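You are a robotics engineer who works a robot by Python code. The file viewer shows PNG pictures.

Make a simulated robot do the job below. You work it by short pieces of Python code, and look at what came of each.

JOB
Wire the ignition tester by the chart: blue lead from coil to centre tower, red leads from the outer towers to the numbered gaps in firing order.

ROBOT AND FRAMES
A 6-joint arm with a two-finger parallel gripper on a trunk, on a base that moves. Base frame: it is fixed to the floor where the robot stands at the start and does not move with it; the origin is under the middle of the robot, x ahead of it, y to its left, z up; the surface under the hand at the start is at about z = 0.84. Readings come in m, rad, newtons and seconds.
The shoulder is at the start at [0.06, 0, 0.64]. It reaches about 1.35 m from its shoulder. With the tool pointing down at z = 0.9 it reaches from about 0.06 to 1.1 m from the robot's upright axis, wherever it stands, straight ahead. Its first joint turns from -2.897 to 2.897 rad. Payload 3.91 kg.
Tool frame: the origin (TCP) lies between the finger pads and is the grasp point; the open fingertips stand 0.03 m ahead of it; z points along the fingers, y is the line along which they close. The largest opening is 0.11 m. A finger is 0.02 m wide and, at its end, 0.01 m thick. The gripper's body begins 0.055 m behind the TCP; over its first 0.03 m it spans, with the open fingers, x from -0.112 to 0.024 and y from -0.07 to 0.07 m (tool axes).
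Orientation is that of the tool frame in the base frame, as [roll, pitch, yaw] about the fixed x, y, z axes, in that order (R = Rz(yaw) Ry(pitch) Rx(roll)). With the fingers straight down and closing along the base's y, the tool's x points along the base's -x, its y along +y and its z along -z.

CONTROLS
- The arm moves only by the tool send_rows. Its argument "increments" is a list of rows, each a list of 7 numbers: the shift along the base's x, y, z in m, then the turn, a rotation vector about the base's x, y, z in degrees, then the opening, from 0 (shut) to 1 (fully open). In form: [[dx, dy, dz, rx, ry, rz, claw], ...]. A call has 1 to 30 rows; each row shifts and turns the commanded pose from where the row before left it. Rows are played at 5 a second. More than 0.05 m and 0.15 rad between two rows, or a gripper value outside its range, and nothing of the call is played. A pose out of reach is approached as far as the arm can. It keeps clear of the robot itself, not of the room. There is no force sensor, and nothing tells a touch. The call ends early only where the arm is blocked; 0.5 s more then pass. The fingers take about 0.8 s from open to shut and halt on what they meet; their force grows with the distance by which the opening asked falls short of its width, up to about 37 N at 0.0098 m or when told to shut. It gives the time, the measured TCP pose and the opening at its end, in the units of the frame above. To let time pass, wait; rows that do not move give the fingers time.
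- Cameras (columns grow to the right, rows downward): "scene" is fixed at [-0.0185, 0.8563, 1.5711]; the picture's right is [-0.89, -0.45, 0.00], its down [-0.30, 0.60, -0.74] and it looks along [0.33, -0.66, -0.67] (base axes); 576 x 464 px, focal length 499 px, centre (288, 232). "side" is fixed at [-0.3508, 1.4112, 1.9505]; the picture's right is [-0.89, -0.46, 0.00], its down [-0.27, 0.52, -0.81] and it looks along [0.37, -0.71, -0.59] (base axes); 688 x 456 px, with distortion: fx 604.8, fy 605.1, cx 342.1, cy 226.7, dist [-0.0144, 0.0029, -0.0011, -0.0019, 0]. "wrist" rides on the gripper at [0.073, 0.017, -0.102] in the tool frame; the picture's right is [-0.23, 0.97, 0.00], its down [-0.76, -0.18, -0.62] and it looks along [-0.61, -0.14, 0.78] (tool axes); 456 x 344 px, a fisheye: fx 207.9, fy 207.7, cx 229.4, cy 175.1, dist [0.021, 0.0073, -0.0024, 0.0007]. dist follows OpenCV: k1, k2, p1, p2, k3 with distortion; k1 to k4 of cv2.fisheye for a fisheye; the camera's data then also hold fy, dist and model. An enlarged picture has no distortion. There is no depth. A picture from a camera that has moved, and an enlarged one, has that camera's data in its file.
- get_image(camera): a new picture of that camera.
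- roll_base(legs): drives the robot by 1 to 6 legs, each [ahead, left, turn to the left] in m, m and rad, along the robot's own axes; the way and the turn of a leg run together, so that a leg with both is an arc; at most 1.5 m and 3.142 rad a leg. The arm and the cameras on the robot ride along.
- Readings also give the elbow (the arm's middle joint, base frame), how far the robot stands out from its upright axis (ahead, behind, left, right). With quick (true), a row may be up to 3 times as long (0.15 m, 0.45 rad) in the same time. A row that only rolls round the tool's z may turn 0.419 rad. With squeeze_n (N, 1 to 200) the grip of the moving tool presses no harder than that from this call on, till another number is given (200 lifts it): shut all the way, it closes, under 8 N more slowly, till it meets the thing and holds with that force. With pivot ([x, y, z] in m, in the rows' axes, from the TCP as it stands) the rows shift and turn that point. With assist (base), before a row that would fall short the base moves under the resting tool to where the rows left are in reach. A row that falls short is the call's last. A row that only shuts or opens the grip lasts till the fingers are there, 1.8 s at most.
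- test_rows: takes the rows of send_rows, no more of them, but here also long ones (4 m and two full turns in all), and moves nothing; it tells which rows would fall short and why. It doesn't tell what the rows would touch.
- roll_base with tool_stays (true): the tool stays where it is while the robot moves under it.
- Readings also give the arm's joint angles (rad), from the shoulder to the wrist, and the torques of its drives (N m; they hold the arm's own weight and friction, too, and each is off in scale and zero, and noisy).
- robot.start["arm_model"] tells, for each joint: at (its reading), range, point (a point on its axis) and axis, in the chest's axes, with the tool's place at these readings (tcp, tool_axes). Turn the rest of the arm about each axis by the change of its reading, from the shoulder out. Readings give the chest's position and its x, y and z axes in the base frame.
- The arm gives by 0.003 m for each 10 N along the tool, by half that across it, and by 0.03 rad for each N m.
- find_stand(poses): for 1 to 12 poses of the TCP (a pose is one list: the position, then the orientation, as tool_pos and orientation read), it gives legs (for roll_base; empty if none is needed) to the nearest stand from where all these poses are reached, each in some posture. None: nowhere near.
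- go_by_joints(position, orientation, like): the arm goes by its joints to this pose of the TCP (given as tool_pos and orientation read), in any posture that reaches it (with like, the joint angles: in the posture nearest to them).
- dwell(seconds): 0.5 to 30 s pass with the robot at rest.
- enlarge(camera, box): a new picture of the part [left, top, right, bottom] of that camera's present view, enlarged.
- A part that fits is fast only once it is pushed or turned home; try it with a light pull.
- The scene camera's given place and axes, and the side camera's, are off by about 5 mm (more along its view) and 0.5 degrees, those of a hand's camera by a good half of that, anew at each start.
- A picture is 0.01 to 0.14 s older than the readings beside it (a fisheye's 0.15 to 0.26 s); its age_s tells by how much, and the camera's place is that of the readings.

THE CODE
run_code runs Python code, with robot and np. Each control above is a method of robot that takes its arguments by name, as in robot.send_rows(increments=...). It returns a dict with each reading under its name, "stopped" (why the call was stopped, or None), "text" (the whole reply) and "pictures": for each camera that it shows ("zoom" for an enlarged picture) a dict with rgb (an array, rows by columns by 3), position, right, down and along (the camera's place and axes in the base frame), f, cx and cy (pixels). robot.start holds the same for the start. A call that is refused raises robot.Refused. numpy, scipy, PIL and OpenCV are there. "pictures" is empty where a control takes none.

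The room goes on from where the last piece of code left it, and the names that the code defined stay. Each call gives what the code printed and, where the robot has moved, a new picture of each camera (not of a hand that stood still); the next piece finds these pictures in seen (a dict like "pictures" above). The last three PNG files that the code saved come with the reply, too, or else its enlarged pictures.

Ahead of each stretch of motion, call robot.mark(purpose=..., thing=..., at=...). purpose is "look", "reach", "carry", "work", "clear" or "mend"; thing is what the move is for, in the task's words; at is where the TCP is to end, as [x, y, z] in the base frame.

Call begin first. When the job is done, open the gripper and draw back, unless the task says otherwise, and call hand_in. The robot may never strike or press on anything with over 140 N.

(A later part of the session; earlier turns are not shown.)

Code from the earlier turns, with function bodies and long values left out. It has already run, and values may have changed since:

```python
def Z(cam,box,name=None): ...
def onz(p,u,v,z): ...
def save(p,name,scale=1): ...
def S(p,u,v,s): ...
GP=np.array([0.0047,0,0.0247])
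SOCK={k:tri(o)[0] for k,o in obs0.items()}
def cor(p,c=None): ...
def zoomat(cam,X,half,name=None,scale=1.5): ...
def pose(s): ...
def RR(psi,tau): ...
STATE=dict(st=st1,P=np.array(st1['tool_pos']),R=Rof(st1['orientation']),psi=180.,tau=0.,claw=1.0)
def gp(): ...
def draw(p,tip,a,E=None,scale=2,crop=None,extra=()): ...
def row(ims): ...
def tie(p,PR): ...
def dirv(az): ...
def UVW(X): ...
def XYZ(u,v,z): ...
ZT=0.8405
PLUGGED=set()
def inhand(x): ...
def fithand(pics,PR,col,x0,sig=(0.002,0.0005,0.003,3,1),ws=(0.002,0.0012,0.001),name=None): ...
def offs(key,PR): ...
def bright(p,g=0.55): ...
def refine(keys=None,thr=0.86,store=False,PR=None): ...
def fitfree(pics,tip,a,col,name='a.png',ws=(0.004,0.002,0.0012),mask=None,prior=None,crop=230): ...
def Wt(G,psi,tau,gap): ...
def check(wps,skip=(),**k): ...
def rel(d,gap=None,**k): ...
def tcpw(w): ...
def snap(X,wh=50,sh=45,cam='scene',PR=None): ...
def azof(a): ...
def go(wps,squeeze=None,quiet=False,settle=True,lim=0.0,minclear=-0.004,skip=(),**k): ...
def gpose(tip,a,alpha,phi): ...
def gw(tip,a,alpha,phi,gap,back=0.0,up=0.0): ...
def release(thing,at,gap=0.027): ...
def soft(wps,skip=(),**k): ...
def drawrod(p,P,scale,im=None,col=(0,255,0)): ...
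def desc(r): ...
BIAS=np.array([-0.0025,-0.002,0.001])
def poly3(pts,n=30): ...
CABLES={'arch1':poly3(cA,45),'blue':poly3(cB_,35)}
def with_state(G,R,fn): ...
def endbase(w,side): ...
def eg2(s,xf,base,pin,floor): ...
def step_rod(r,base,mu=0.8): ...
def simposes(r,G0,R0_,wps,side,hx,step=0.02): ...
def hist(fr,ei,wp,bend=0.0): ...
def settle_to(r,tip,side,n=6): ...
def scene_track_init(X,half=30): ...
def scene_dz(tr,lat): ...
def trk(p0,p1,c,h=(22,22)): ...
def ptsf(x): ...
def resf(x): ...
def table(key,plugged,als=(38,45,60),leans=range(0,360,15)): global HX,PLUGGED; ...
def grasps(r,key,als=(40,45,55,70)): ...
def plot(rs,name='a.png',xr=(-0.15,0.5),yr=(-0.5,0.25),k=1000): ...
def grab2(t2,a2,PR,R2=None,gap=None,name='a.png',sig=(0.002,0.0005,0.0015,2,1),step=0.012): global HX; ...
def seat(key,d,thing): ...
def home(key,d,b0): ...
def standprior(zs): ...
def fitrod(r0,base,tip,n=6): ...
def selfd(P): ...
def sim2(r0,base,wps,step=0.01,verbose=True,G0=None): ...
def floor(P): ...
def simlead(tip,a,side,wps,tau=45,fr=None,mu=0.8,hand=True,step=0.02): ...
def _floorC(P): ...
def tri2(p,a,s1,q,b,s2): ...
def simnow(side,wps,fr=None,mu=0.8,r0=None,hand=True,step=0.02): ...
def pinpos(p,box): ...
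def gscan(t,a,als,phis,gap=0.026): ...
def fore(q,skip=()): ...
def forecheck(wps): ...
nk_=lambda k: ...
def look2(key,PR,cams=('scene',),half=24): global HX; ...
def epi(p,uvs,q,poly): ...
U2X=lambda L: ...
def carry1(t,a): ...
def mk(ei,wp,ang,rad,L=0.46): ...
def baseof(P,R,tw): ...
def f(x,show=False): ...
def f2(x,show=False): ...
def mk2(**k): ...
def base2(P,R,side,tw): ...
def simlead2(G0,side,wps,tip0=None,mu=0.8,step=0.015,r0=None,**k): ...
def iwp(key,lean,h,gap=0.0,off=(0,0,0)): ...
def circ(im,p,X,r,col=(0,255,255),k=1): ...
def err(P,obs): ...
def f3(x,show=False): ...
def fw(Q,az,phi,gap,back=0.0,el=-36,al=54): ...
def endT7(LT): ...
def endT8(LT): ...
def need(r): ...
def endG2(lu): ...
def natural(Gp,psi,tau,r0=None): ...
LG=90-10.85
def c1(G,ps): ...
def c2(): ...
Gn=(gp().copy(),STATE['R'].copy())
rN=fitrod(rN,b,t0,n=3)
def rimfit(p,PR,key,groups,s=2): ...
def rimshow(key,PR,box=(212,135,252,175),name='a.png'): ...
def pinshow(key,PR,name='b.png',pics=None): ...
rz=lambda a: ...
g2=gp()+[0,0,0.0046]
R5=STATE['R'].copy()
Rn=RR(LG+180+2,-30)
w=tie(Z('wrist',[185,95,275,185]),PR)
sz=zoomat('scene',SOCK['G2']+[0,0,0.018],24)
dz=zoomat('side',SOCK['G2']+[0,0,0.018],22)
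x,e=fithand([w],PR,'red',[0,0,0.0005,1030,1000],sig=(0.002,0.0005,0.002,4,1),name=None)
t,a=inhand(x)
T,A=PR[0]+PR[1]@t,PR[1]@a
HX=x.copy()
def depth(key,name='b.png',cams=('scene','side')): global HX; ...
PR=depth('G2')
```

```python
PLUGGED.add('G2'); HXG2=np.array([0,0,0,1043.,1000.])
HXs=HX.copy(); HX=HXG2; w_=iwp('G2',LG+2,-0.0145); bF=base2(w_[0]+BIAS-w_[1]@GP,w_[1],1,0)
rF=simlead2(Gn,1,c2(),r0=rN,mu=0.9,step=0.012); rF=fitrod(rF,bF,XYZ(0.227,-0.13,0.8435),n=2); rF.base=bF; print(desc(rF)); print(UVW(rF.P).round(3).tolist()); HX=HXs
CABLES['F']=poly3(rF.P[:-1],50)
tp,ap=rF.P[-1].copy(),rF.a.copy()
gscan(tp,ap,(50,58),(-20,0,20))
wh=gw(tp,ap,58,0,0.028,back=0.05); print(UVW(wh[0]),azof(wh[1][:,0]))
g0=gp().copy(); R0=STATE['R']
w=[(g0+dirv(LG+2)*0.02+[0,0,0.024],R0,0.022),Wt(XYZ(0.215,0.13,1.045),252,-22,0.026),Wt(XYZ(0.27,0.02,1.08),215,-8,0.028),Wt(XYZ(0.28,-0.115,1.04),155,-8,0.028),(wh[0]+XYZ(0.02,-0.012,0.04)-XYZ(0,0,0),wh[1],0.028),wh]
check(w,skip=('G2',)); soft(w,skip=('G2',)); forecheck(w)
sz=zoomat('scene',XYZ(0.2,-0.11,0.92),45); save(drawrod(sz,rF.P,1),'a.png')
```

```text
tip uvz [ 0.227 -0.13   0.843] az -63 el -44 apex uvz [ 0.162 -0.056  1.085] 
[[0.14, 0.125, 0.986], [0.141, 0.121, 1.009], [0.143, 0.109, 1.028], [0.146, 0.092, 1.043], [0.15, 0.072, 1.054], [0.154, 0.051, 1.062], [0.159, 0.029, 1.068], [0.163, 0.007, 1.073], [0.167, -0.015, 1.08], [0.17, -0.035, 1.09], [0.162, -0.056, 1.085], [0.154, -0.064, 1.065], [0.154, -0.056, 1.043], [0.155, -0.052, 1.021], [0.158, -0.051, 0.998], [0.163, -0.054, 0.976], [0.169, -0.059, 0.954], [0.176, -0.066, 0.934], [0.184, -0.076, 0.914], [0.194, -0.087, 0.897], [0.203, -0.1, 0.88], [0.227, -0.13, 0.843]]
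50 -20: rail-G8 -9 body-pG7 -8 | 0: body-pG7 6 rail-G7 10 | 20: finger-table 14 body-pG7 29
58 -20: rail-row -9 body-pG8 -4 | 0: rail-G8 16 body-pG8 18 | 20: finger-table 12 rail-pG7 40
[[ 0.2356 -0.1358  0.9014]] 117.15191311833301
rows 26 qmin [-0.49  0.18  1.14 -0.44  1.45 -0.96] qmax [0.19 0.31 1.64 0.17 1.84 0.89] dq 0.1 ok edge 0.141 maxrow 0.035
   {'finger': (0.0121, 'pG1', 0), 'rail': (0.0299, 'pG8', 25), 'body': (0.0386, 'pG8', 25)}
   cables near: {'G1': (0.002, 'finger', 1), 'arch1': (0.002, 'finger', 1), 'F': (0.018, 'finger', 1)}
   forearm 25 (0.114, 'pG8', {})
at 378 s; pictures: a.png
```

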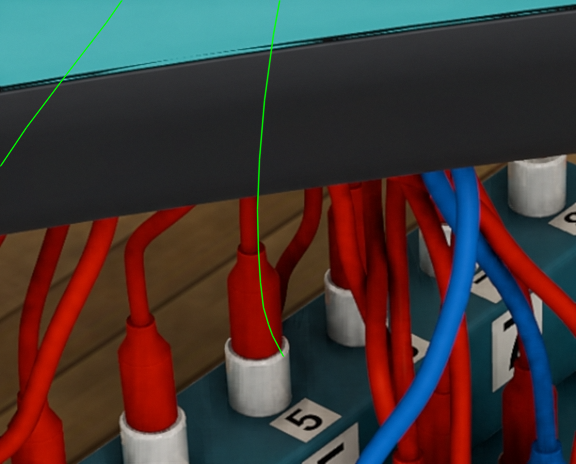

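```python
wl=Wt(XYZ(0.275,-0.005,1.075),210,-7,0.028)
release('red lead',tcpw(w[1]),0.022)
robot.mark(purpose='reach',thing='red lead',at=tcpw(gw(tp,ap,58,0,0.028)))
w=[(gp()+dirv(LG+2)*0.02+[0,0,0.026],R0,0.022),Wt(XYZ(0.215,0.13,1.045),252,-22,0.026),wl]
go(w,skip=('G2',),step=0.028,rstep=6)
PR=pose(STATE['st']); wf=tie(robot.get_image(camera='wrist')['pictures']['wrist'],PR)
s5=Z('scene',[150,60,340,250]); d5=Z('side',[240,120,390,255]); save(s5['rgb'],'a.png'); save(d5['rgb'],'b.png'); w5=tie(Z('wrist',[70,0,270,170]),PR); save(bright(w5),'c.png')
```

```text
t 382.0 gp [0.5788 0.1223 1.0757] err mm [-2.1 -2.3  0.7] rot [-0.04  0.36 -0.13] gap 0.0275 tq [-2.32, -29.8, 2.11, -25.6, -0.11, 0.62, -0.05]
at 382 s; pictures: scene, wrist, side, a.png, b.png, c.png
```

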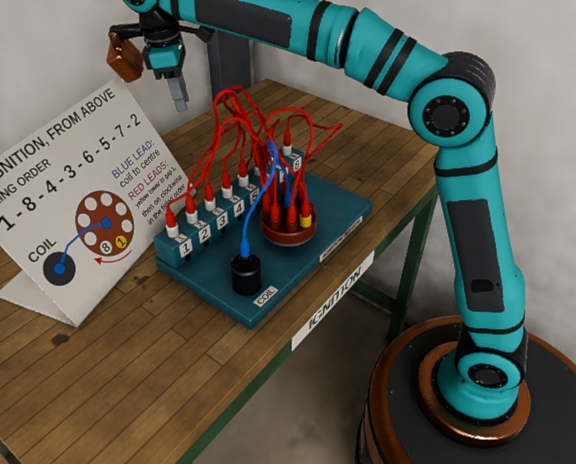

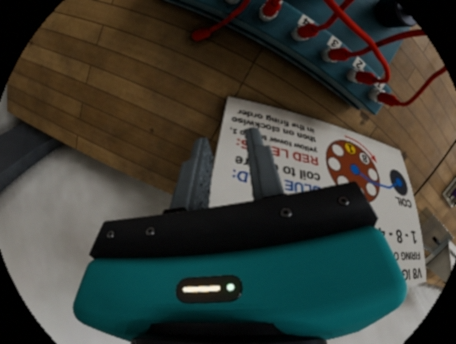

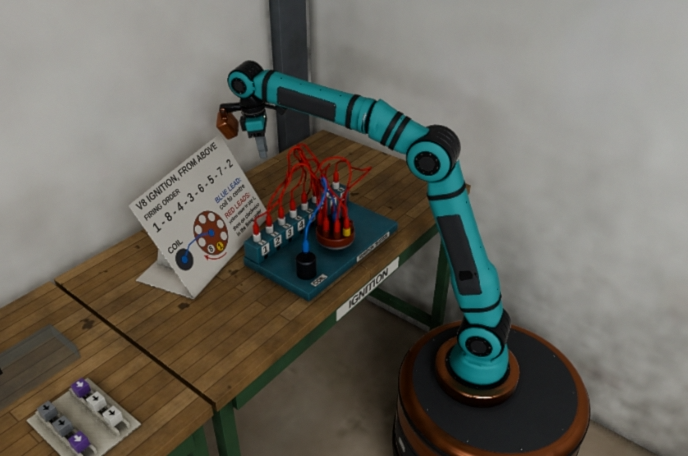

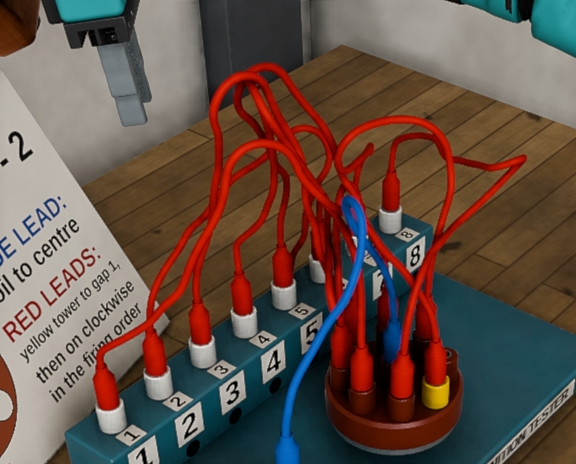

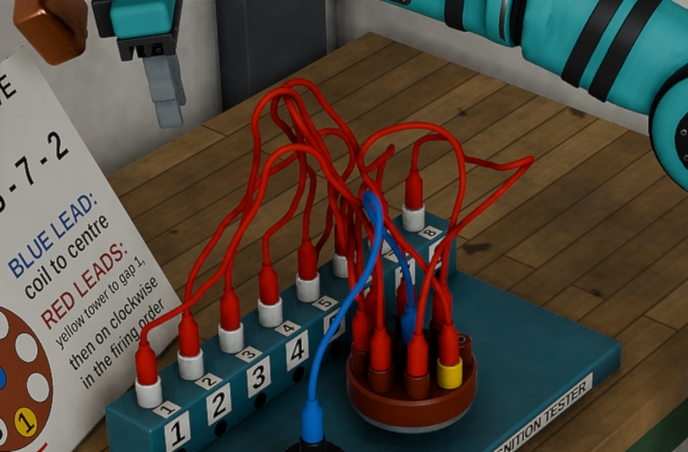

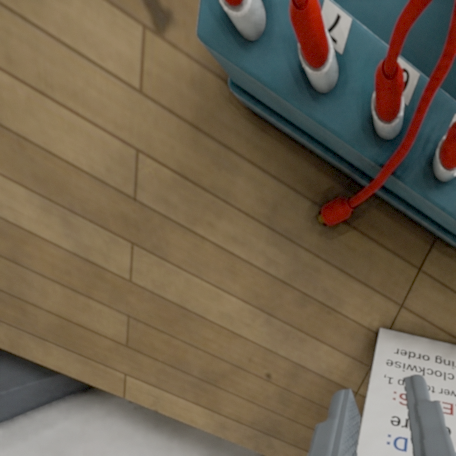

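```python
wP=tie(Z('wrist',[175,5,245,65]),PR)
t0=onz(*S(cor(w5),322,218,1),ZT+0.003); print(UVW(t0))
a0=np.array([*(dirv(-65)[:2]*np.cos(np.radians(45))),-np.sin(np.radians(45))])
tf,af=fitfree([wP],t0,a0,'red',prior=standprior(ZT),name='a.png',crop=160)
s6=Z('scene',[200,80,285,190]); save(bright(s6,.75),'b.png'); w6=tie(Z('wrist',[230,0,420,110]),PR); save(bright(w6),'c.png')
```

```text
[[ 0.2146 -0.1137  0.8435]]
tip [0.5022 0.0283 0.8426] uvz [ 0.2159 -0.1144  0.8426] az -62.1 el -46.1 e 0.12
at 382 s; pictures: a.png, b.png, c.png
```

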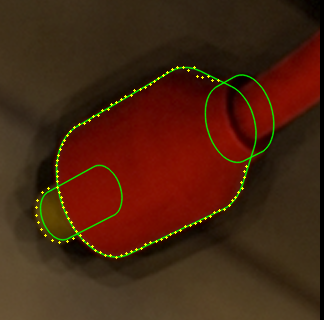

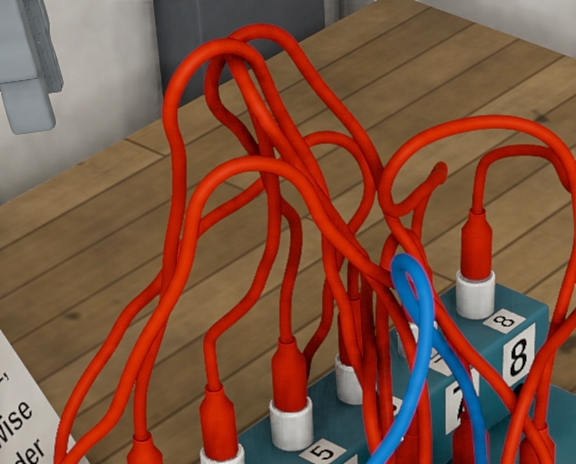

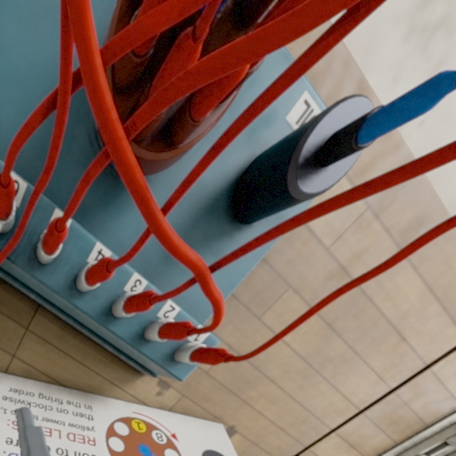

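```python
gscan(tf,af,(45,52,58),(0,15,25,35))
HXs=HX.copy(); HX=HXG2; sv=CABLES.pop('F')
# arch1 is lower now
CABLES['arch1']=poly3(U2X([(0.14,0.175,0.986),(0.132,0.168,1.005),(0.115,0.15,1.02),(0.10,0.125,1.05),(0.09,0.10,1.085),(0.08,0.08,1.115),(0.062,0.062,1.13),(0.035,0.048,1.118),(0.004,0.03,1.088),(-0.014,0.018,1.062),(-0.028,0.008,1.039),(-0.039,0.001,1.0)]),45)
rF2=fitrod(rF,bF,tf*[1,1,0]+[0,0,0.8435],n=2); print(desc(rF2)); HX=HXs
im=drawrod(s5,rF2.P,1)
for c,X in CABLES.items(): im=drawrod(s5,X,1,im,(255,255,255))
save(im,'a.png')
im=bright(w6); im=im['rgb'] if isinstance(im,dict) else im; im=drawrod(w6,rF2.P,1,im)
for c,X in CABLES.items(): im=drawrod(w6,X,1,im,(255,255,255))
save(im,'b.png')
```

```text
45 0: rail-pG7 -4 body-pG7 -4 | 15: rail-pG7 5 body-pG7 8 | 25: finger-table 13 cam-pG5 14 | 35: finger-table 11 cam-pG5 17
52 0: body-pG7 -2 rail-pG7 0 | 15: finger-plate 11 rail-pG7 14 | 25: finger-table 12 rail-pG7 27 | 35: finger-table 9 body-chart 32
58 0: rail-G7 7 body-pG7 8 | 15: finger-plate 11 rail-pG7 22 | 25: finger-table 10 rail-pG7 35 | 35: finger-table 8 body-chart 31
tip uvz [ 0.216 -0.114  0.843] az -63 el -48 apex uvz [ 0.162 -0.053  1.091]
at 382 s; pictures: a.png, b.png
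```

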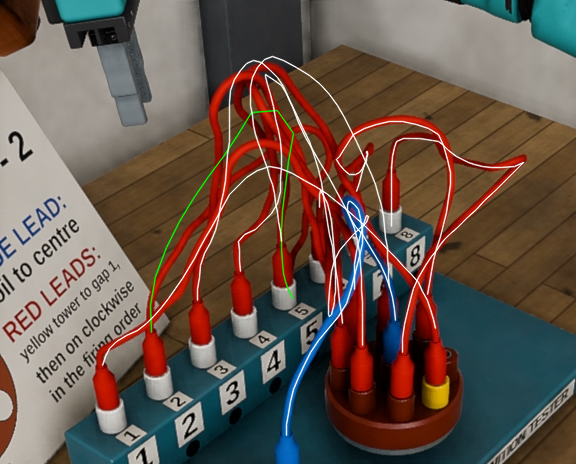

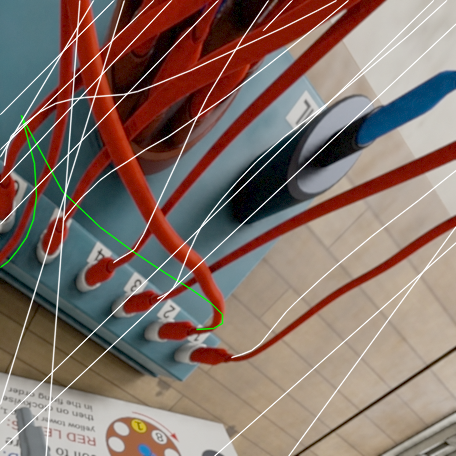

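```python
HXs=HX.copy(); HX=np.array([0,0,0,1055.,1000.]); G0=gw(tf,af,55,20,0); print(azof(G0[1][:,0]),np.degrees(np.arccos(-G0[1][2,2])))
LT=218-10.85
def endT8(LT): return [Wt(XYZ(-0.062,-0.058,1.075),LT-180+4,-46,0),iwp('T8',LT,0.028,off=XYZ(-0.016,-0.012,0)-XYZ(0,0,0)),iwp('T8',LT,0.006)]
st=[(G0[0]+XYZ(0.012,-0.002,0.05)-XYZ(0,0,0),G0[1],0),Wt(XYZ(0.255,-0.095,1.06),122,-8,0)]
VV={'mid':st+[Wt(XYZ(0.235,-0.05,1.22),105,-8,0),Wt(XYZ(0.13,0.0,1.30),80,-15,0),Wt(XYZ(0.0,-0.01,1.27),55,-28,0),Wt(XYZ(-0.06,-0.05,1.17),38,-38,0)],
    'right':st+[Wt(XYZ(0.22,-0.09,1.22),100,-12,0),Wt(XYZ(0.10,-0.08,1.29),72,-22,0),Wt(XYZ(-0.02,-0.07,1.24),48,-32,0)],
    'left':st+[Wt(XYZ(0.235,-0.02,1.22),110,-5,0),Wt(XYZ(0.14,0.07,1.29),90,-8,0),Wt(XYZ(0.0,0.05,1.26),62,-22,0),Wt(XYZ(-0.07,-0.03,1.17),40,-36,0)]}
RS={}
for k,v in VV.items():
    print(k); with_state(G0[0],G0[1],lambda:(check(v+endT8(LT),skip=('T8',)),soft(v+endT8(LT)),forecheck(v+endT8(LT))))
    RS[k]=sim2(rF2,bF,v+endT8(LT),G0=G0,step=0.015)
plot(RS['mid'].hist[::9]+[RS['mid']],'a.png',yr=(-0.3,0.35)); plot(RS['right'].hist[::9]+[RS['right']],'b.png',yr=(-0.3,0.35)); plot(RS['left'].hist[::10]+[RS['left']],'c.png',yr=(-0.3,0.35))
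HX=HXs
```

```text
129.51378369490104 18.718996369047314
mid
rows 29 qmin [-0.03 -0.64  0.88 -0.01  0.64  0.8 ] qmax [0.12 0.25 2.32 0.71 2.04 2.38] dq 0.16 LIMIT! edge 0.152 maxrow 0.035
   {'finger': (0.0068, 'pT1', 28), 'rail': (0.0369, 'pG7', 0)}
   cables near: {'H': (0.018, 'body', 28), 'T1': (0.012, 'finger', 28), 'T7': (0.012, 'finger', 28), 'arch1': (0.014, 'finger', 28), 'G': (0.012, 'finger', 28)}
   forearm 0 (0.11, 'chart', {})
self [57, 56, 56, 55, 55, 54, 54, 53, 54, 53, 53, 53, 53, 53, 53, 53, 53, 54, 54, 54, 55, 55, 56, 57, 58, 59, 60, 61, 63, 64, 65, 66, 68, 69, 70, 70, 70, 71, 71, 72, 72, 72, 73, 73, 73, 73, 73, 73, 72, 72, 71, 71, 70, 69, 68, 67, 66, 66, 65, 65, 64, 63, 63, 64, 64, 64]
 held [[0.14, 0.13, 0.99], [0.13, 0.12, 1.03], [0.12, 0.1, 1.07], [0.1, 0.08, 1.11], [0.08, 0.07, 1.15], [0.06, 0.07, 1.18], [0.03, 0.05, 1.16], [0.01, 0.02, 1.13], [-0.01, -0.0, 1.09], [-0.02, -0.02, 1.05], [-0.03, -0.03, 1.01]]
 free [[0.14, 0.13, 0.99], [0.13, 0.12, 1.03], [0.12, 0.1, 1.07], [0.1, 0.08, 1.11], [0.08, 0.07, 1.15], [0.06, 0.07, 1.18], [0.03, 0.05, 1.16], [0.01, 0.02, 1.13], [-0.01, -0.0, 1.09], [-0.02, -0.02, 1.05], [-0.03, -0.03, 1.01]]
right
rows 27 qmin [ 0.02 -0.64  1.   -0.01  0.64  0.8 ] qmax [0.16 0.23 2.32 0.71 2.   2.33] dq 0.16 LIMIT! edge 0.158 maxrow 0.036
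   {'finger': (0.0068, 'pT1', 26), 'rail': (0.037, 'pG7', 0)}
   cables near: {'H': (0.018, 'body', 26), 'T1': (0.012, 'finger', 26), 'T7': (0.012, 'finger', 26), 'arch1': (0.014, 'finger', 26), 'G': (0.012, 'finger', 26)}
   forearm 0 (0.11, 'chart', {})
self [57, 56, 56, 55, 55, 54, 54, 53, 54, 53, 53, 53, 53, 53, 53, 53, 54, 54, 55, 56, 57, 58, 59, 61, 62, 64, 65, 67, 68, 70, 71, 72, 73, 74, 75, 75, 75, 75, 76, 76, 75, 75, 75, 75, 74, 73, 72, 71, 70, 69, 68, 67, 67, 66, 65, 65, 64, 63, 63, 63, 64, 64]
 held [[0.14, 0.13, 0.99], [0.13, 0.12, 1.03], [0.12, 0.1, 1.07], [0.1, 0.08, 1.11], [0.08, 0.07, 1.15], [0.06, 0.07, 1.18], [0.03, 0.05, 1.16], [0.01, 0.02, 1.13], [-0.01, -0.0, 1.09], [-0.02, -0.02, 1.05], [-0.03, -0.03, 1.01]]
 free [[0.14, 0.13, 0.99], [0.13, 0.12, 1.03], [0.12, 0.1, 1.07], [0.1, 0.08, 1.11], [0.08, 0.07, 1.15], [0.06, 0.07, 1.18], [0.03, 0.05, 1.16], [0.01, 0.02, 1.13], [-0.01, -0.0, 1.09], [-0.02, -0.02, 1.05], [-0.03, -0.03, 1.01]]
left
rows 30 qmin [-0.18 -0.64  0.82 -0.01  0.64  0.8 ] qmax [0.12 0.27 2.32 0.71 2.07 2.44] dq 0.16 LIMIT! edge 0.148 maxrow 0.036
   {'finger': (0.0068, 'pT1', 29), 'rail': (0.0373, 'pG7', 0)}
   cables near: {'H': (0.018, 'body', 29), 'T1': (0.012, 'finger', 29), 'T7': (0.012, 'finger', 29), 'arch1': (0.014, 'finger', 29), 'G': (0.012, 'finger', 29)}
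   forearm 0 (0.11, 'chart', {})
self [57, 56, 56, 55, 55, 54, 53, 53, 54, 53, 53, 53, 53, 53, 53, 53, 53, 53, 53, 53, 54, 54, 54, 55, 55, 56, 56, 57, 58, 59, 60, 61, 62, 63, 64, 65, 66, 66, 67, 67, 68, 68, 68, 69, 69, 69, 70, 70, 70, 70, 70, 70, 70, 70, 70, 69, 68, 67, 67, 66, 66, 65, 65, 64, 63, 63, 64, 64, 64]
 held [[0.14, 0.13, 0.99], [0.13, 0.12, 1.03], [0.12, 0.1, 1.07], [0.1, 0.08, 1.11], [0.08, 0.07, 1.15], [0.06, 0.07, 1.18], [0.03, 0.05, 1.16], [0.01, 0.02, 1.13], [-0.01, -0.0, 1.09], [-0.02, -0.02, 1.05], [-0.03, -0.03, 1.01]]
 free [[0.14, 0.13, 0.99], [0.13, 0.12, 1.03], [0.12, 0.1, 1.07], [0.1, 0.08, 1.11], [0.08, 0.07, 1.15], [0.06, 0.07, 1.18], [0.03, 0.05, 1.16], [0.01, 0.02, 1.13], [-0.01, -0.0, 1.09], [-0.02, -0.02, 1.05], [-0.03, -0.03, 1.01]]
at 382 s; pictures: a.png, b.png, c.png
```

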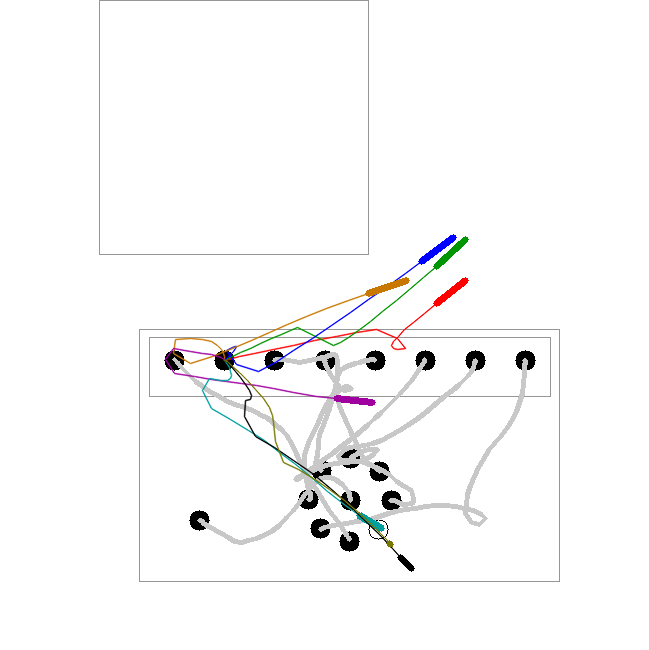

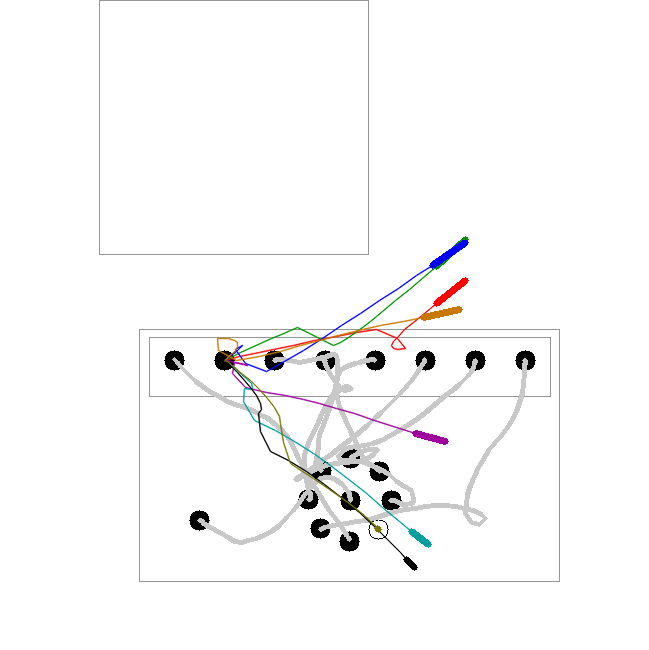

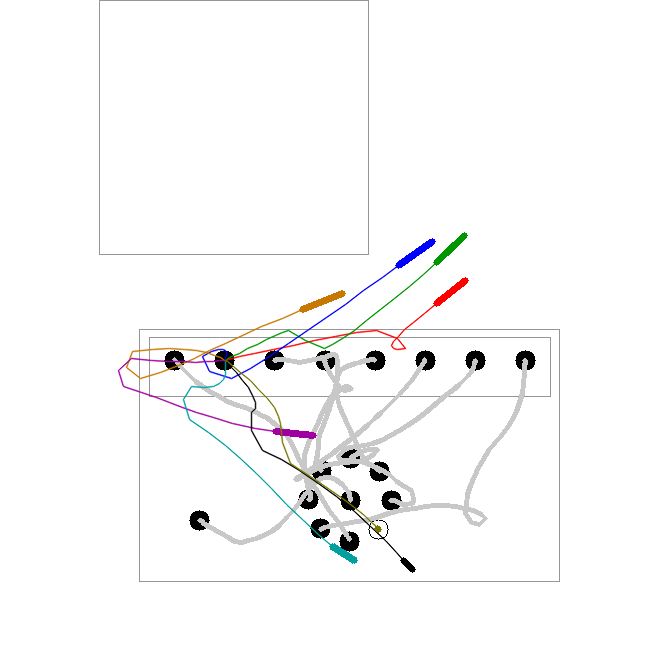

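```python
CABLES['F']=poly3(np.vstack([U2X([(0.14,0.125,0.99),(0.143,0.109,1.028),(0.147,0.06,1.06),(0.145,0.0,1.075),(0.13,-0.045,1.085),(0.115,-0.06,1.06),(0.13,-0.052,1.0),(0.15,-0.055,0.95),(0.175,-0.07,0.91)]),tf-af*0.053]),50)
wh=gw(tf,af,55,20,0.028,back=0.032)
w=[Wt(XYZ(0.285,-0.085,1.02),165,-10,0.028),(wh[0]+XYZ(0.022,-0.008,0.04)-XYZ(0,0,0),wh[1],0.028),wh]
check(w); soft(w); forecheck(w)
robot.mark(purpose='reach',thing='red lead',at=tcpw(gw(tf,af,55,20,0.028)))
go(w,step=0.028,rstep=6)
PR=pose(STATE['st']); wP,sP=snap(tf-af*0.028,45,PR=PR)
t2,a2=fitfree([wP],tf,af,'red',prior=standprior(ZT),name='a.png',crop=220)
```

```text
rows 14 qmin [-0.06  0.25  1.17 -0.03  1.63 -0.36] qmax [0.08 0.29 1.59 0.04 1.79 0.79] dq 0.11 ok edge 0.140 maxrow 0.033
   {'finger': (0.0331, 'table', 13)}
   cables near: {}
   forearm 13 (0.103, 'chart', {})
t 386.8 gp [0.5116 0.0343 0.8882] err mm [-2.  -2.5  1.6] rot [ 0.3   0.19 -0.04] gap 0.0275 tq [-1.89, -27.29, 2.36, -26.84, -0.11, 0.9, 0.05]
tip [0.5021 0.029  0.8407] uvz [ 0.2156 -0.1138  0.8407] az -61.6 el -44.6 e 0.10
at 387 s; pictures: scene, wrist, side, a.png
```

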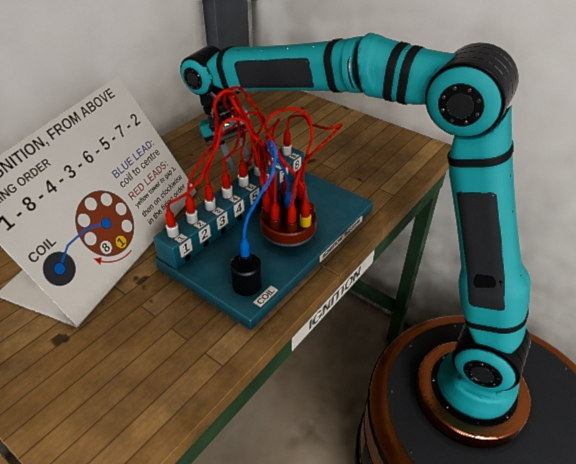

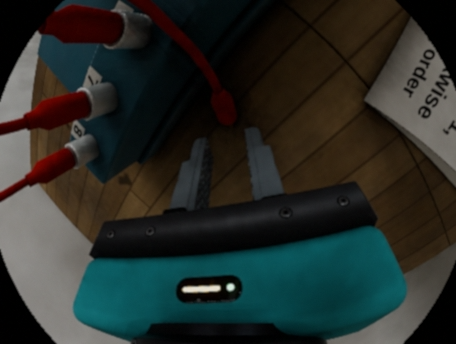

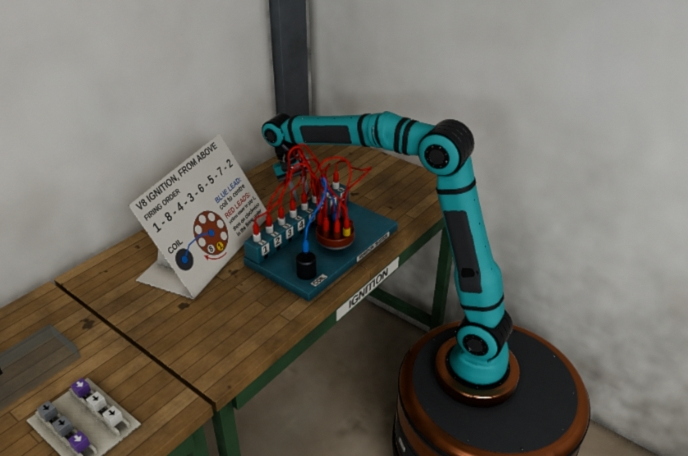

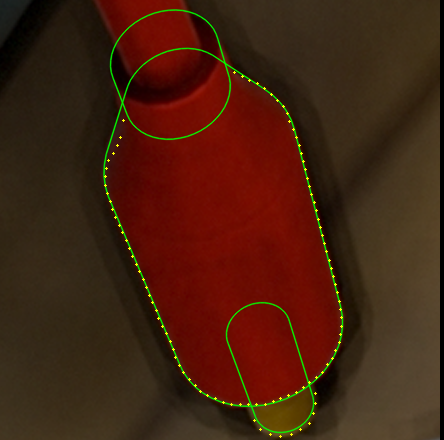

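```python
t2b,a2b=fitfree([wP],t2,a2,'red',prior=lambda t,b:standprior(ZT)(t,b)*2,name=None)
tt=(t2+t2b)/2; aa=(a2+a2b)/np.linalg.norm(a2+a2b)
_,R2,_=gpose(tt,aa,54,20)
grab2(tt,aa,PR,R2=R2,gap=0.026)
```

```text
tip [0.502  0.029  0.8406] uvz [ 0.2156 -0.1138  0.8406] az -61.9 el -44.9 e 0.09
dG [-0.0208  0.0156 -0.024 ] axis in tool [-0.809  -0.      0.5878]
t 388.3 gp [0.4901 0.0497 0.8642] err mm [-2.8 -2.7  1.5] rot [ 0.2   0.12 -0.18] gap 0.0152 tq [-1.02, -25.09, 2.52, -26.31, -0.28, 0.9, -0.05]
HX [-0.81 -0.08  0.14] [53.8 -0.1] e 0.06
at 388 s; pictures: scene, wrist, side, a.png
```

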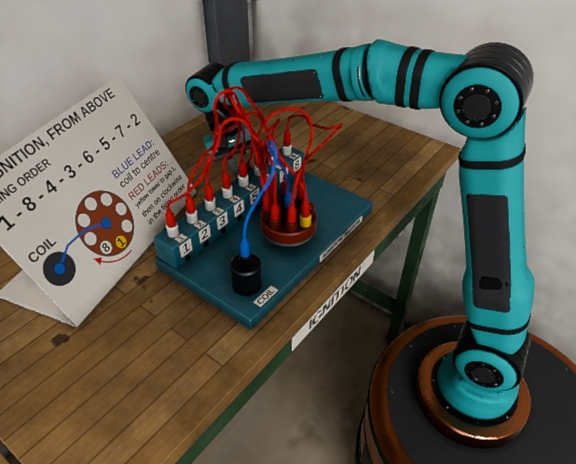

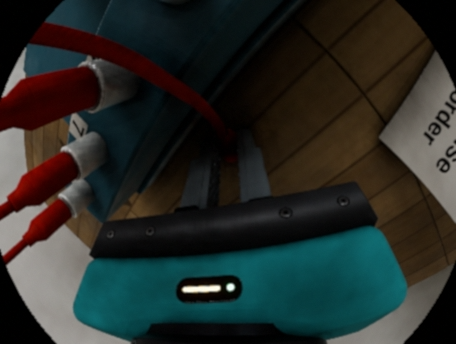

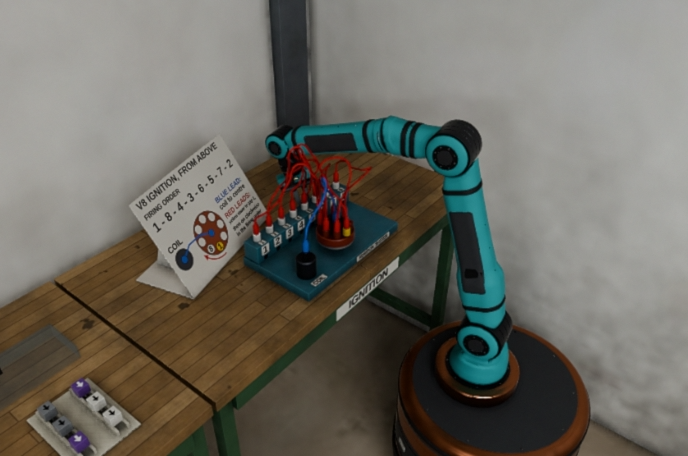

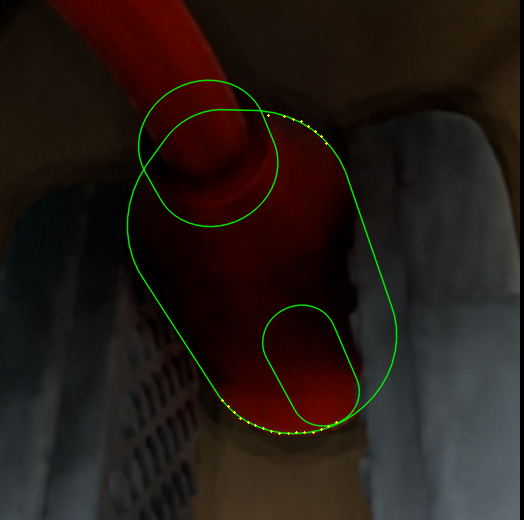

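```python
CABLES.pop('F')
v1=[(gp()+XYZ(0.018,-0.004,0.045)-XYZ(0,0,0),STATE['R'],0),Wt(XYZ(0.28,-0.11,1.03),126,-6,0),Wt(XYZ(0.265,-0.085,1.16),115,-4,0),Wt(XYZ(0.21,-0.06,1.245),98,-7,0)]
v2=[Wt(XYZ(0.10,-0.05,1.275),72,-20,0),Wt(XYZ(-0.015,-0.055,1.23),48,-32,0),Wt(XYZ(-0.058,-0.062,1.13),35,-42,0)]
check(v1+v2); soft(v1+v2); forecheck(v1+v2)
robot.mark(purpose='carry',thing='red lead',at=tcpw(iwp('T8',LT,0.006)))
go(v1,step=0.028,rstep=6)
save(Z('scene',[110,0,380,250])['rgb'],'a.png'); save(Z('side',[220,50,420,255])['rgb'],'b.png')
```

```text
rows 24 qmin [ 0.04 -0.56  0.94 -0.04  1.2   0.8 ] qmax [0.15 0.25 1.97 0.52 2.   2.33] dq 0.13 LIMIT! edge 0.152 maxrow 0.036
   {'finger': (0.0347, 'row', 0), 'rail': (0.036, 'pG7', 0)}
   cables near: {}
   forearm 0 (0.106, 'chart', {})
t 392.4 gp [0.5036 0.0814 1.2455] err mm [-3.1 -1.4  0.5] rot [0.36 0.26 0.06] gap 0.0152 tq [-1.58, -24.69, 2.16, -24.16, -0.18, 0.48, -0.03]
at 392 s; pictures: scene, wrist, side, a.png, b.png
```

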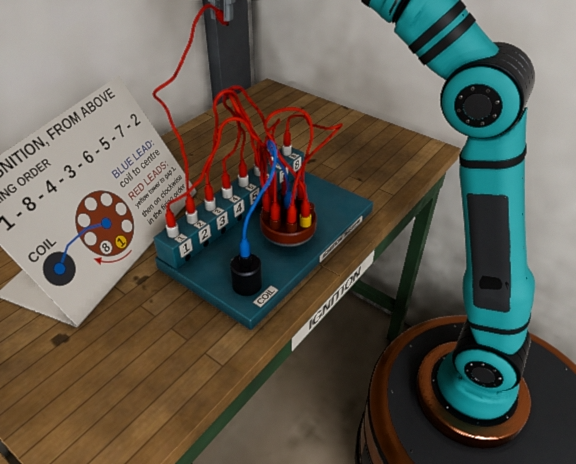

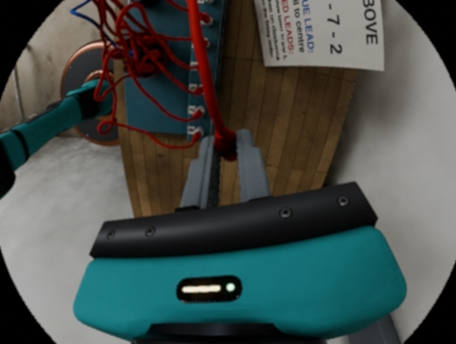

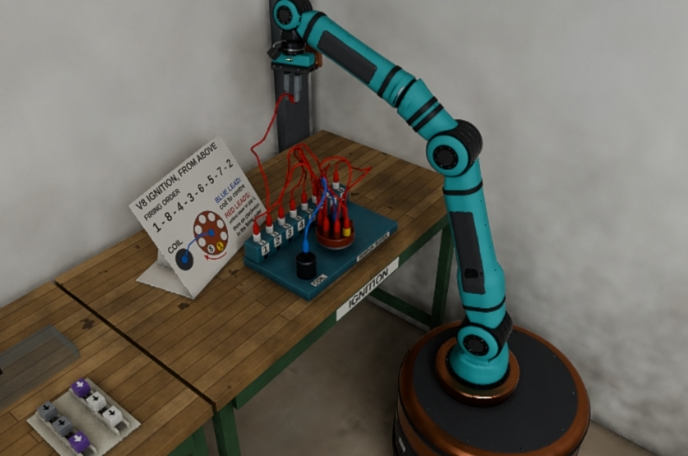

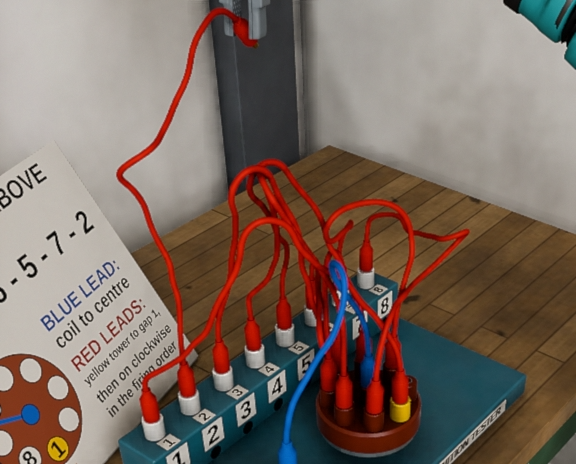

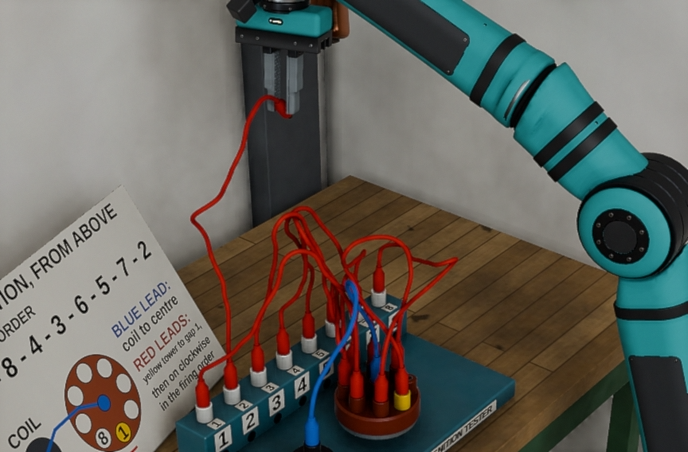

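```python
v2=[Wt(XYZ(0.10,-0.05,1.27),72,-16,0),Wt(XYZ(-0.015,-0.055,1.225),48,-31,0),Wt(XYZ(-0.058,-0.06,1.13),35,-42,0),Wt(XYZ(-0.06,-0.055,1.06),LT-180+2,-50,0)]
check(v2); soft(v2); forecheck(v2)
go(v2,step=0.028,rstep=6)
PR=refine(); w=tie(Z('wrist',[185,95,275,185]),PR); sH=zoomat('scene',PR[0]+PR[1]@GP,26)
x,e=fithand([w,sH],PR,'red',HX,sig=(0.002,0.0005,0.002,2,1),name='b.png'); print((x[:3]*1000).round(2),(x[3:]-1000).round(1),e)
save(Z('scene',[140,40,400,270])['rgb'],'a.png'); save(bright(tie(Z('wrist',[130,0,330,200]),PR)),'c.png')
```

```text
rows 14 qmin [ 0.04 -0.64  0.98  0.17  0.93  1.57] qmax [0.14 0.17 2.18 0.6  2.   2.33] dq 0.12 LIMIT! edge 0.175 maxrow 0.034
   {}
   cables near: {}
   forearm 13 (0.261, 'pT1', {})
t 397.1 gp [0.2396 0.1357 1.0619] err mm [-2.9 -2.9  1.9] rot [0.01 0.18 0.18] gap 0.0151 tq [-0.93, 8.58, 1.76, -27.77, 0.65, -0.52, 0.0]
holes [] res 0.00 vs reading [0. 0. 0.] vs cmd [-2.9 -2.9  1.9] sd [1.1  1.1  1.01]
[-1.87  0.84  0.03] [54.6 -0.1] 0.0788916728493288
at 397 s; pictures: scene, wrist, side, b.png, a.png, c.png
```

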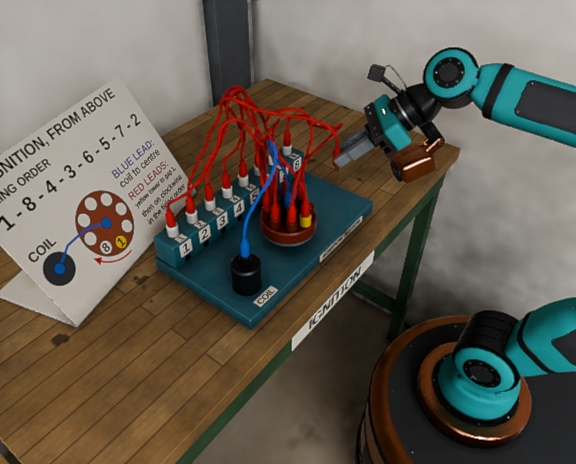

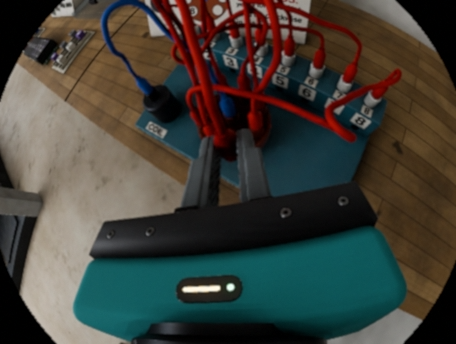

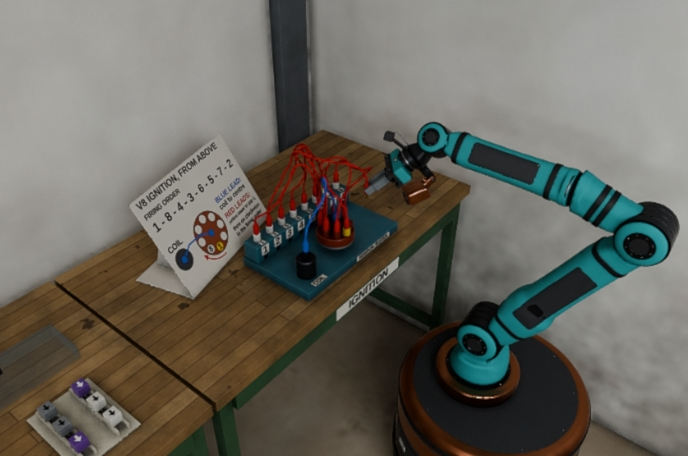

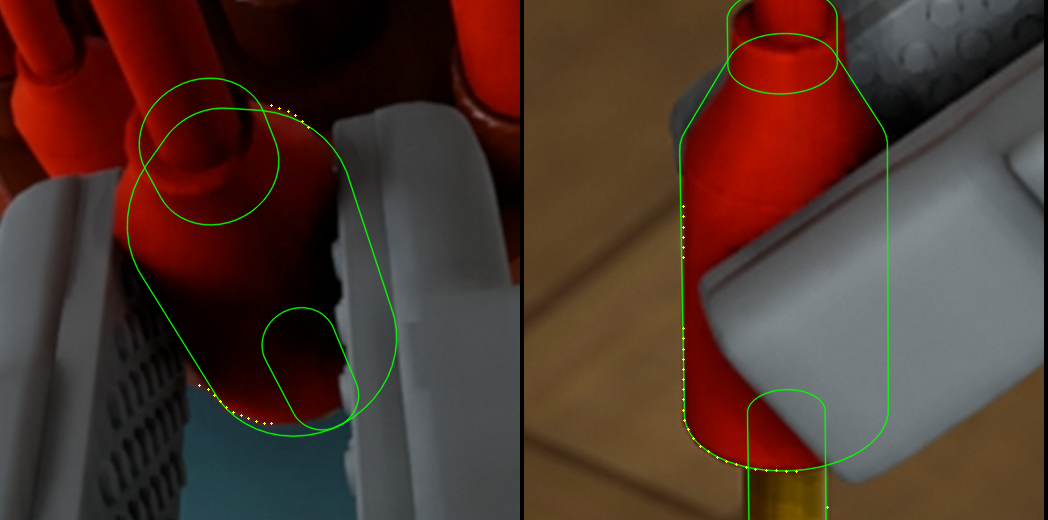

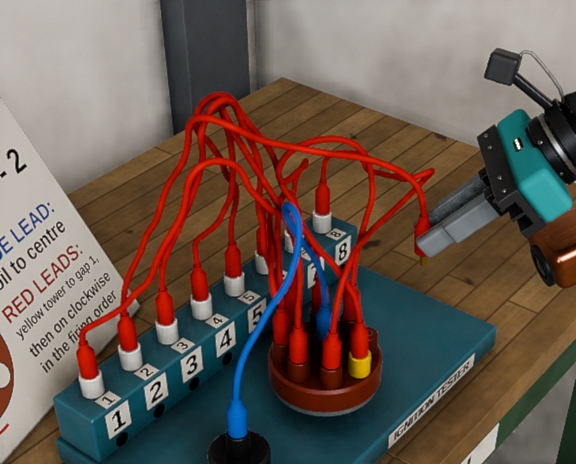

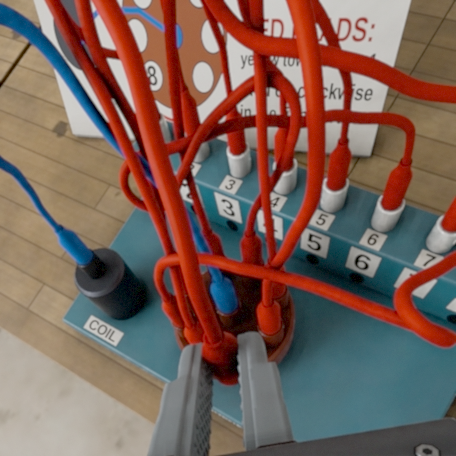

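```python
HX=np.array([-0.0008,-0.0001,0.0003,1053.9,1000.]); LT=222-10.85
bo=np.array([0.0008,0.0008,0])
w2=[iwp('T8',LT,0.042,off=XYZ(-0.012,-0.01,0)-XYZ(0,0,0)+bo),iwp('T8',LT,0.024,off=bo),iwp('T8',LT,0.006,off=bo)]
check(w2+[iwp('T8',LT,-0.0145)],skip=('T8',)); soft(w2)
robot.mark(purpose='carry',thing='red lead',at=tcpw(w2[-1]))
go(w2,step=0.012,rstep=3,skip=('T8',))
PR=pose(STATE['st']); w=tie(Z('wrist',[185,95,275,185]),PR)
x,e=fithand([w],PR,'red',HX,sig=(0.002,0.0005,0.001,1.5,1),name=None); print((x[:3]*1000).round(2),(x[3:]-1000).round(1),e)
d=offs('T8',PR); wz=rimshow('T8',PR,box=(212,140,252,180)); pp=pinshow('T8',PR)
```

```text
rows 4 qmin [ 0.06 -0.62  2.23  0.7   0.7   2.09] qmax [ 0.11 -0.58  2.34  0.8   0.85  2.21] dq 0.07 ok edge 0.238 maxrow 0.028
   {'finger': (0.0031, 'pT7', 3)}
   cables near: {'H': (0.005, 'rail', 1), 'T1': (0.011, 'finger', 2), 'T7': (0.011, 'finger', 2), 'arch1': (0.013, 'finger', 2), 'G': (0.011, 'finger', 2)}
t 399.6 gp [0.2798 0.1583 0.9897] err mm [-2.1 -3.2  0.4] rot [-0.15 -0.38 -0.2 ] gap 0.0151 tq [-1.91, 6.8, 2.86, -29.5, 0.49, -0.13, 0.15]
[-0.69 -0.07  0.17] [54.3 -0.2] 0.07431776879858534
tip-hole mm [ 1.43 -0.45  5.41] axis [ 0.007 -0.003 -1.   ]
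at 400 s; pictures: scene, wrist, side, a.png, b.png
```

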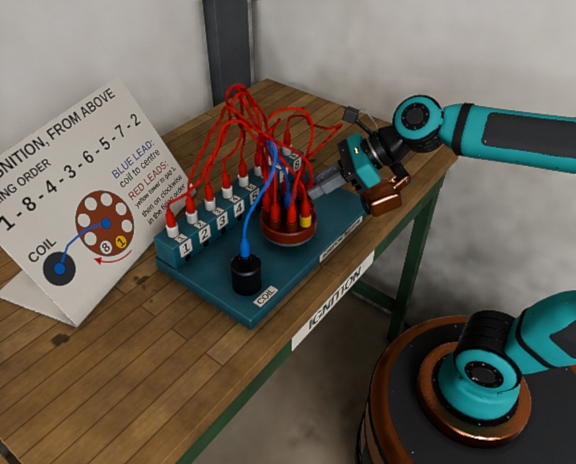

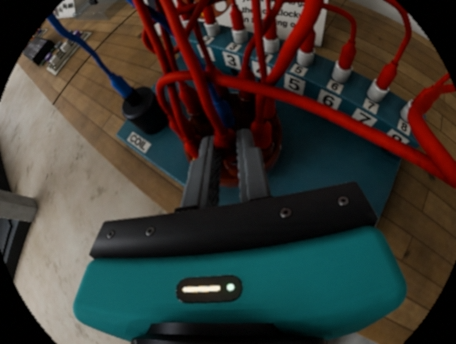

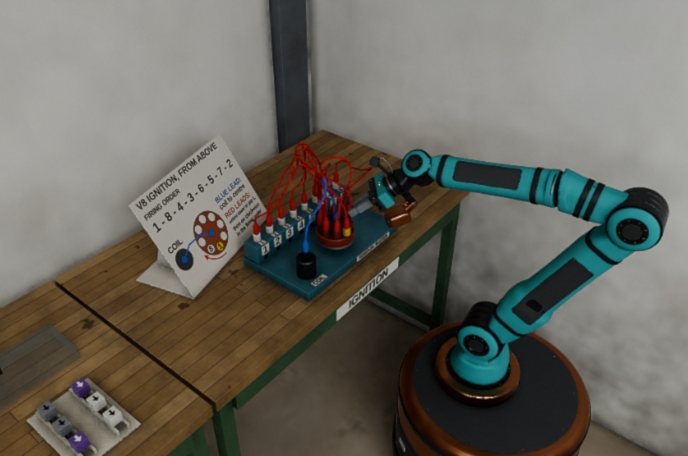

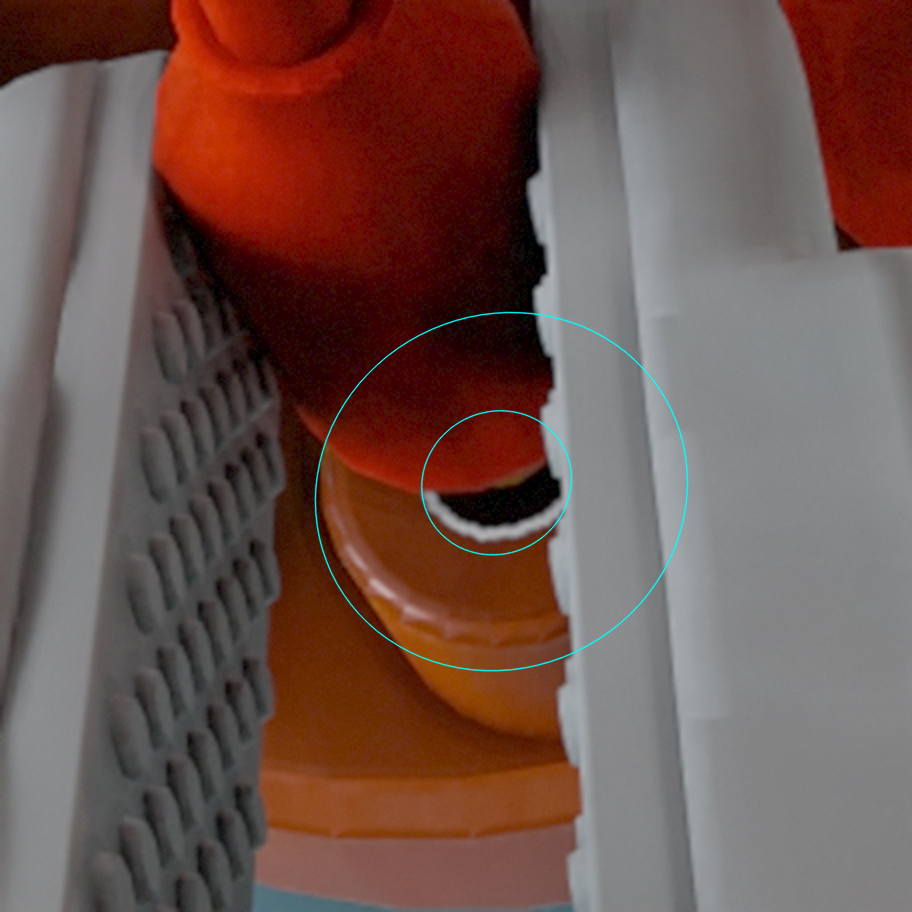

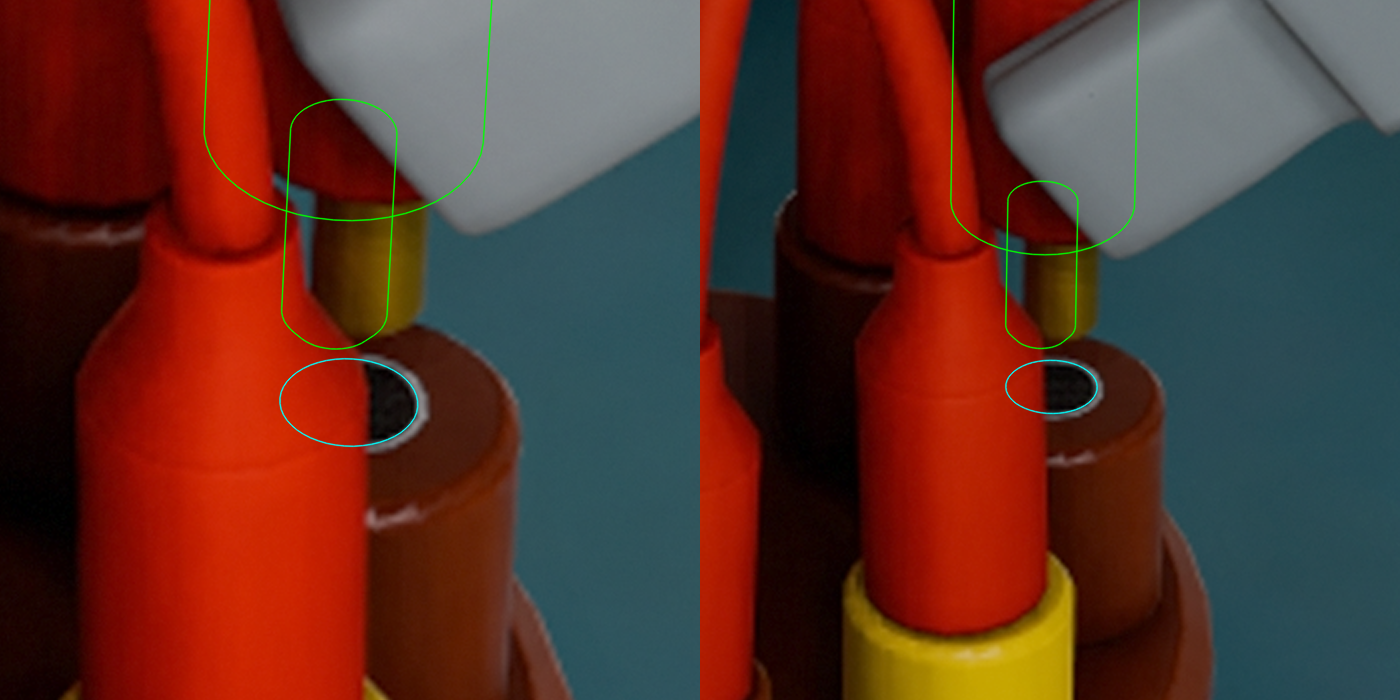

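```python
dl=rimfit(wz,PR,'T8',[(0,0.0042,[(438,493),(460,516),(495,526),(535,518),(558,500)])])
PRa=(PR[0]+dl,PR[1])
offs('T8',PRa)
_=pinshow('T8',PRa,pics=pp)
wz2=rimshow('T8',PRa)
print(STATE['st']['text'][:1500])
```

```text
shift mm [-1.6  -0.22] res [-0.01  0.02 -0.02  0.01 -0.01]
tip-hole mm [-0.17 -0.67  5.41] axis [ 0.007 -0.003 -1.   ]
t: 399.6
tool_pos: [0.2602, 0.1466, 1.0004]
orientation: [3.132, -0.945, 0.548]
finger_gap: 0.0151
joint angles: [0.07, -0.588, 0.0, 2.311, 0.77, 0.728, 2.124]
joint torques: [-1.91, 6.8, 2.86, -29.5, 0.49, -0.13, 0.15]
elbow: [-0.4302, 0.1026, 1.1596]
joints allow a turn about the tool's z of: [0.873, -5.061]
robot x, y, heading: [-0.1992, 0.0795, -0.003]
stands out: [0.495, 0.311, 0.305, 0.305]
chest position: [-0.1415, 0.0796, 0.6393]
chest axes: [[1.0, -0.0018, -0.0003], [0.0018, 1.0, -0.0001], [0.0003, 0.0001, 1.0]]
at 400 s; pictures: b.png, a.png
```

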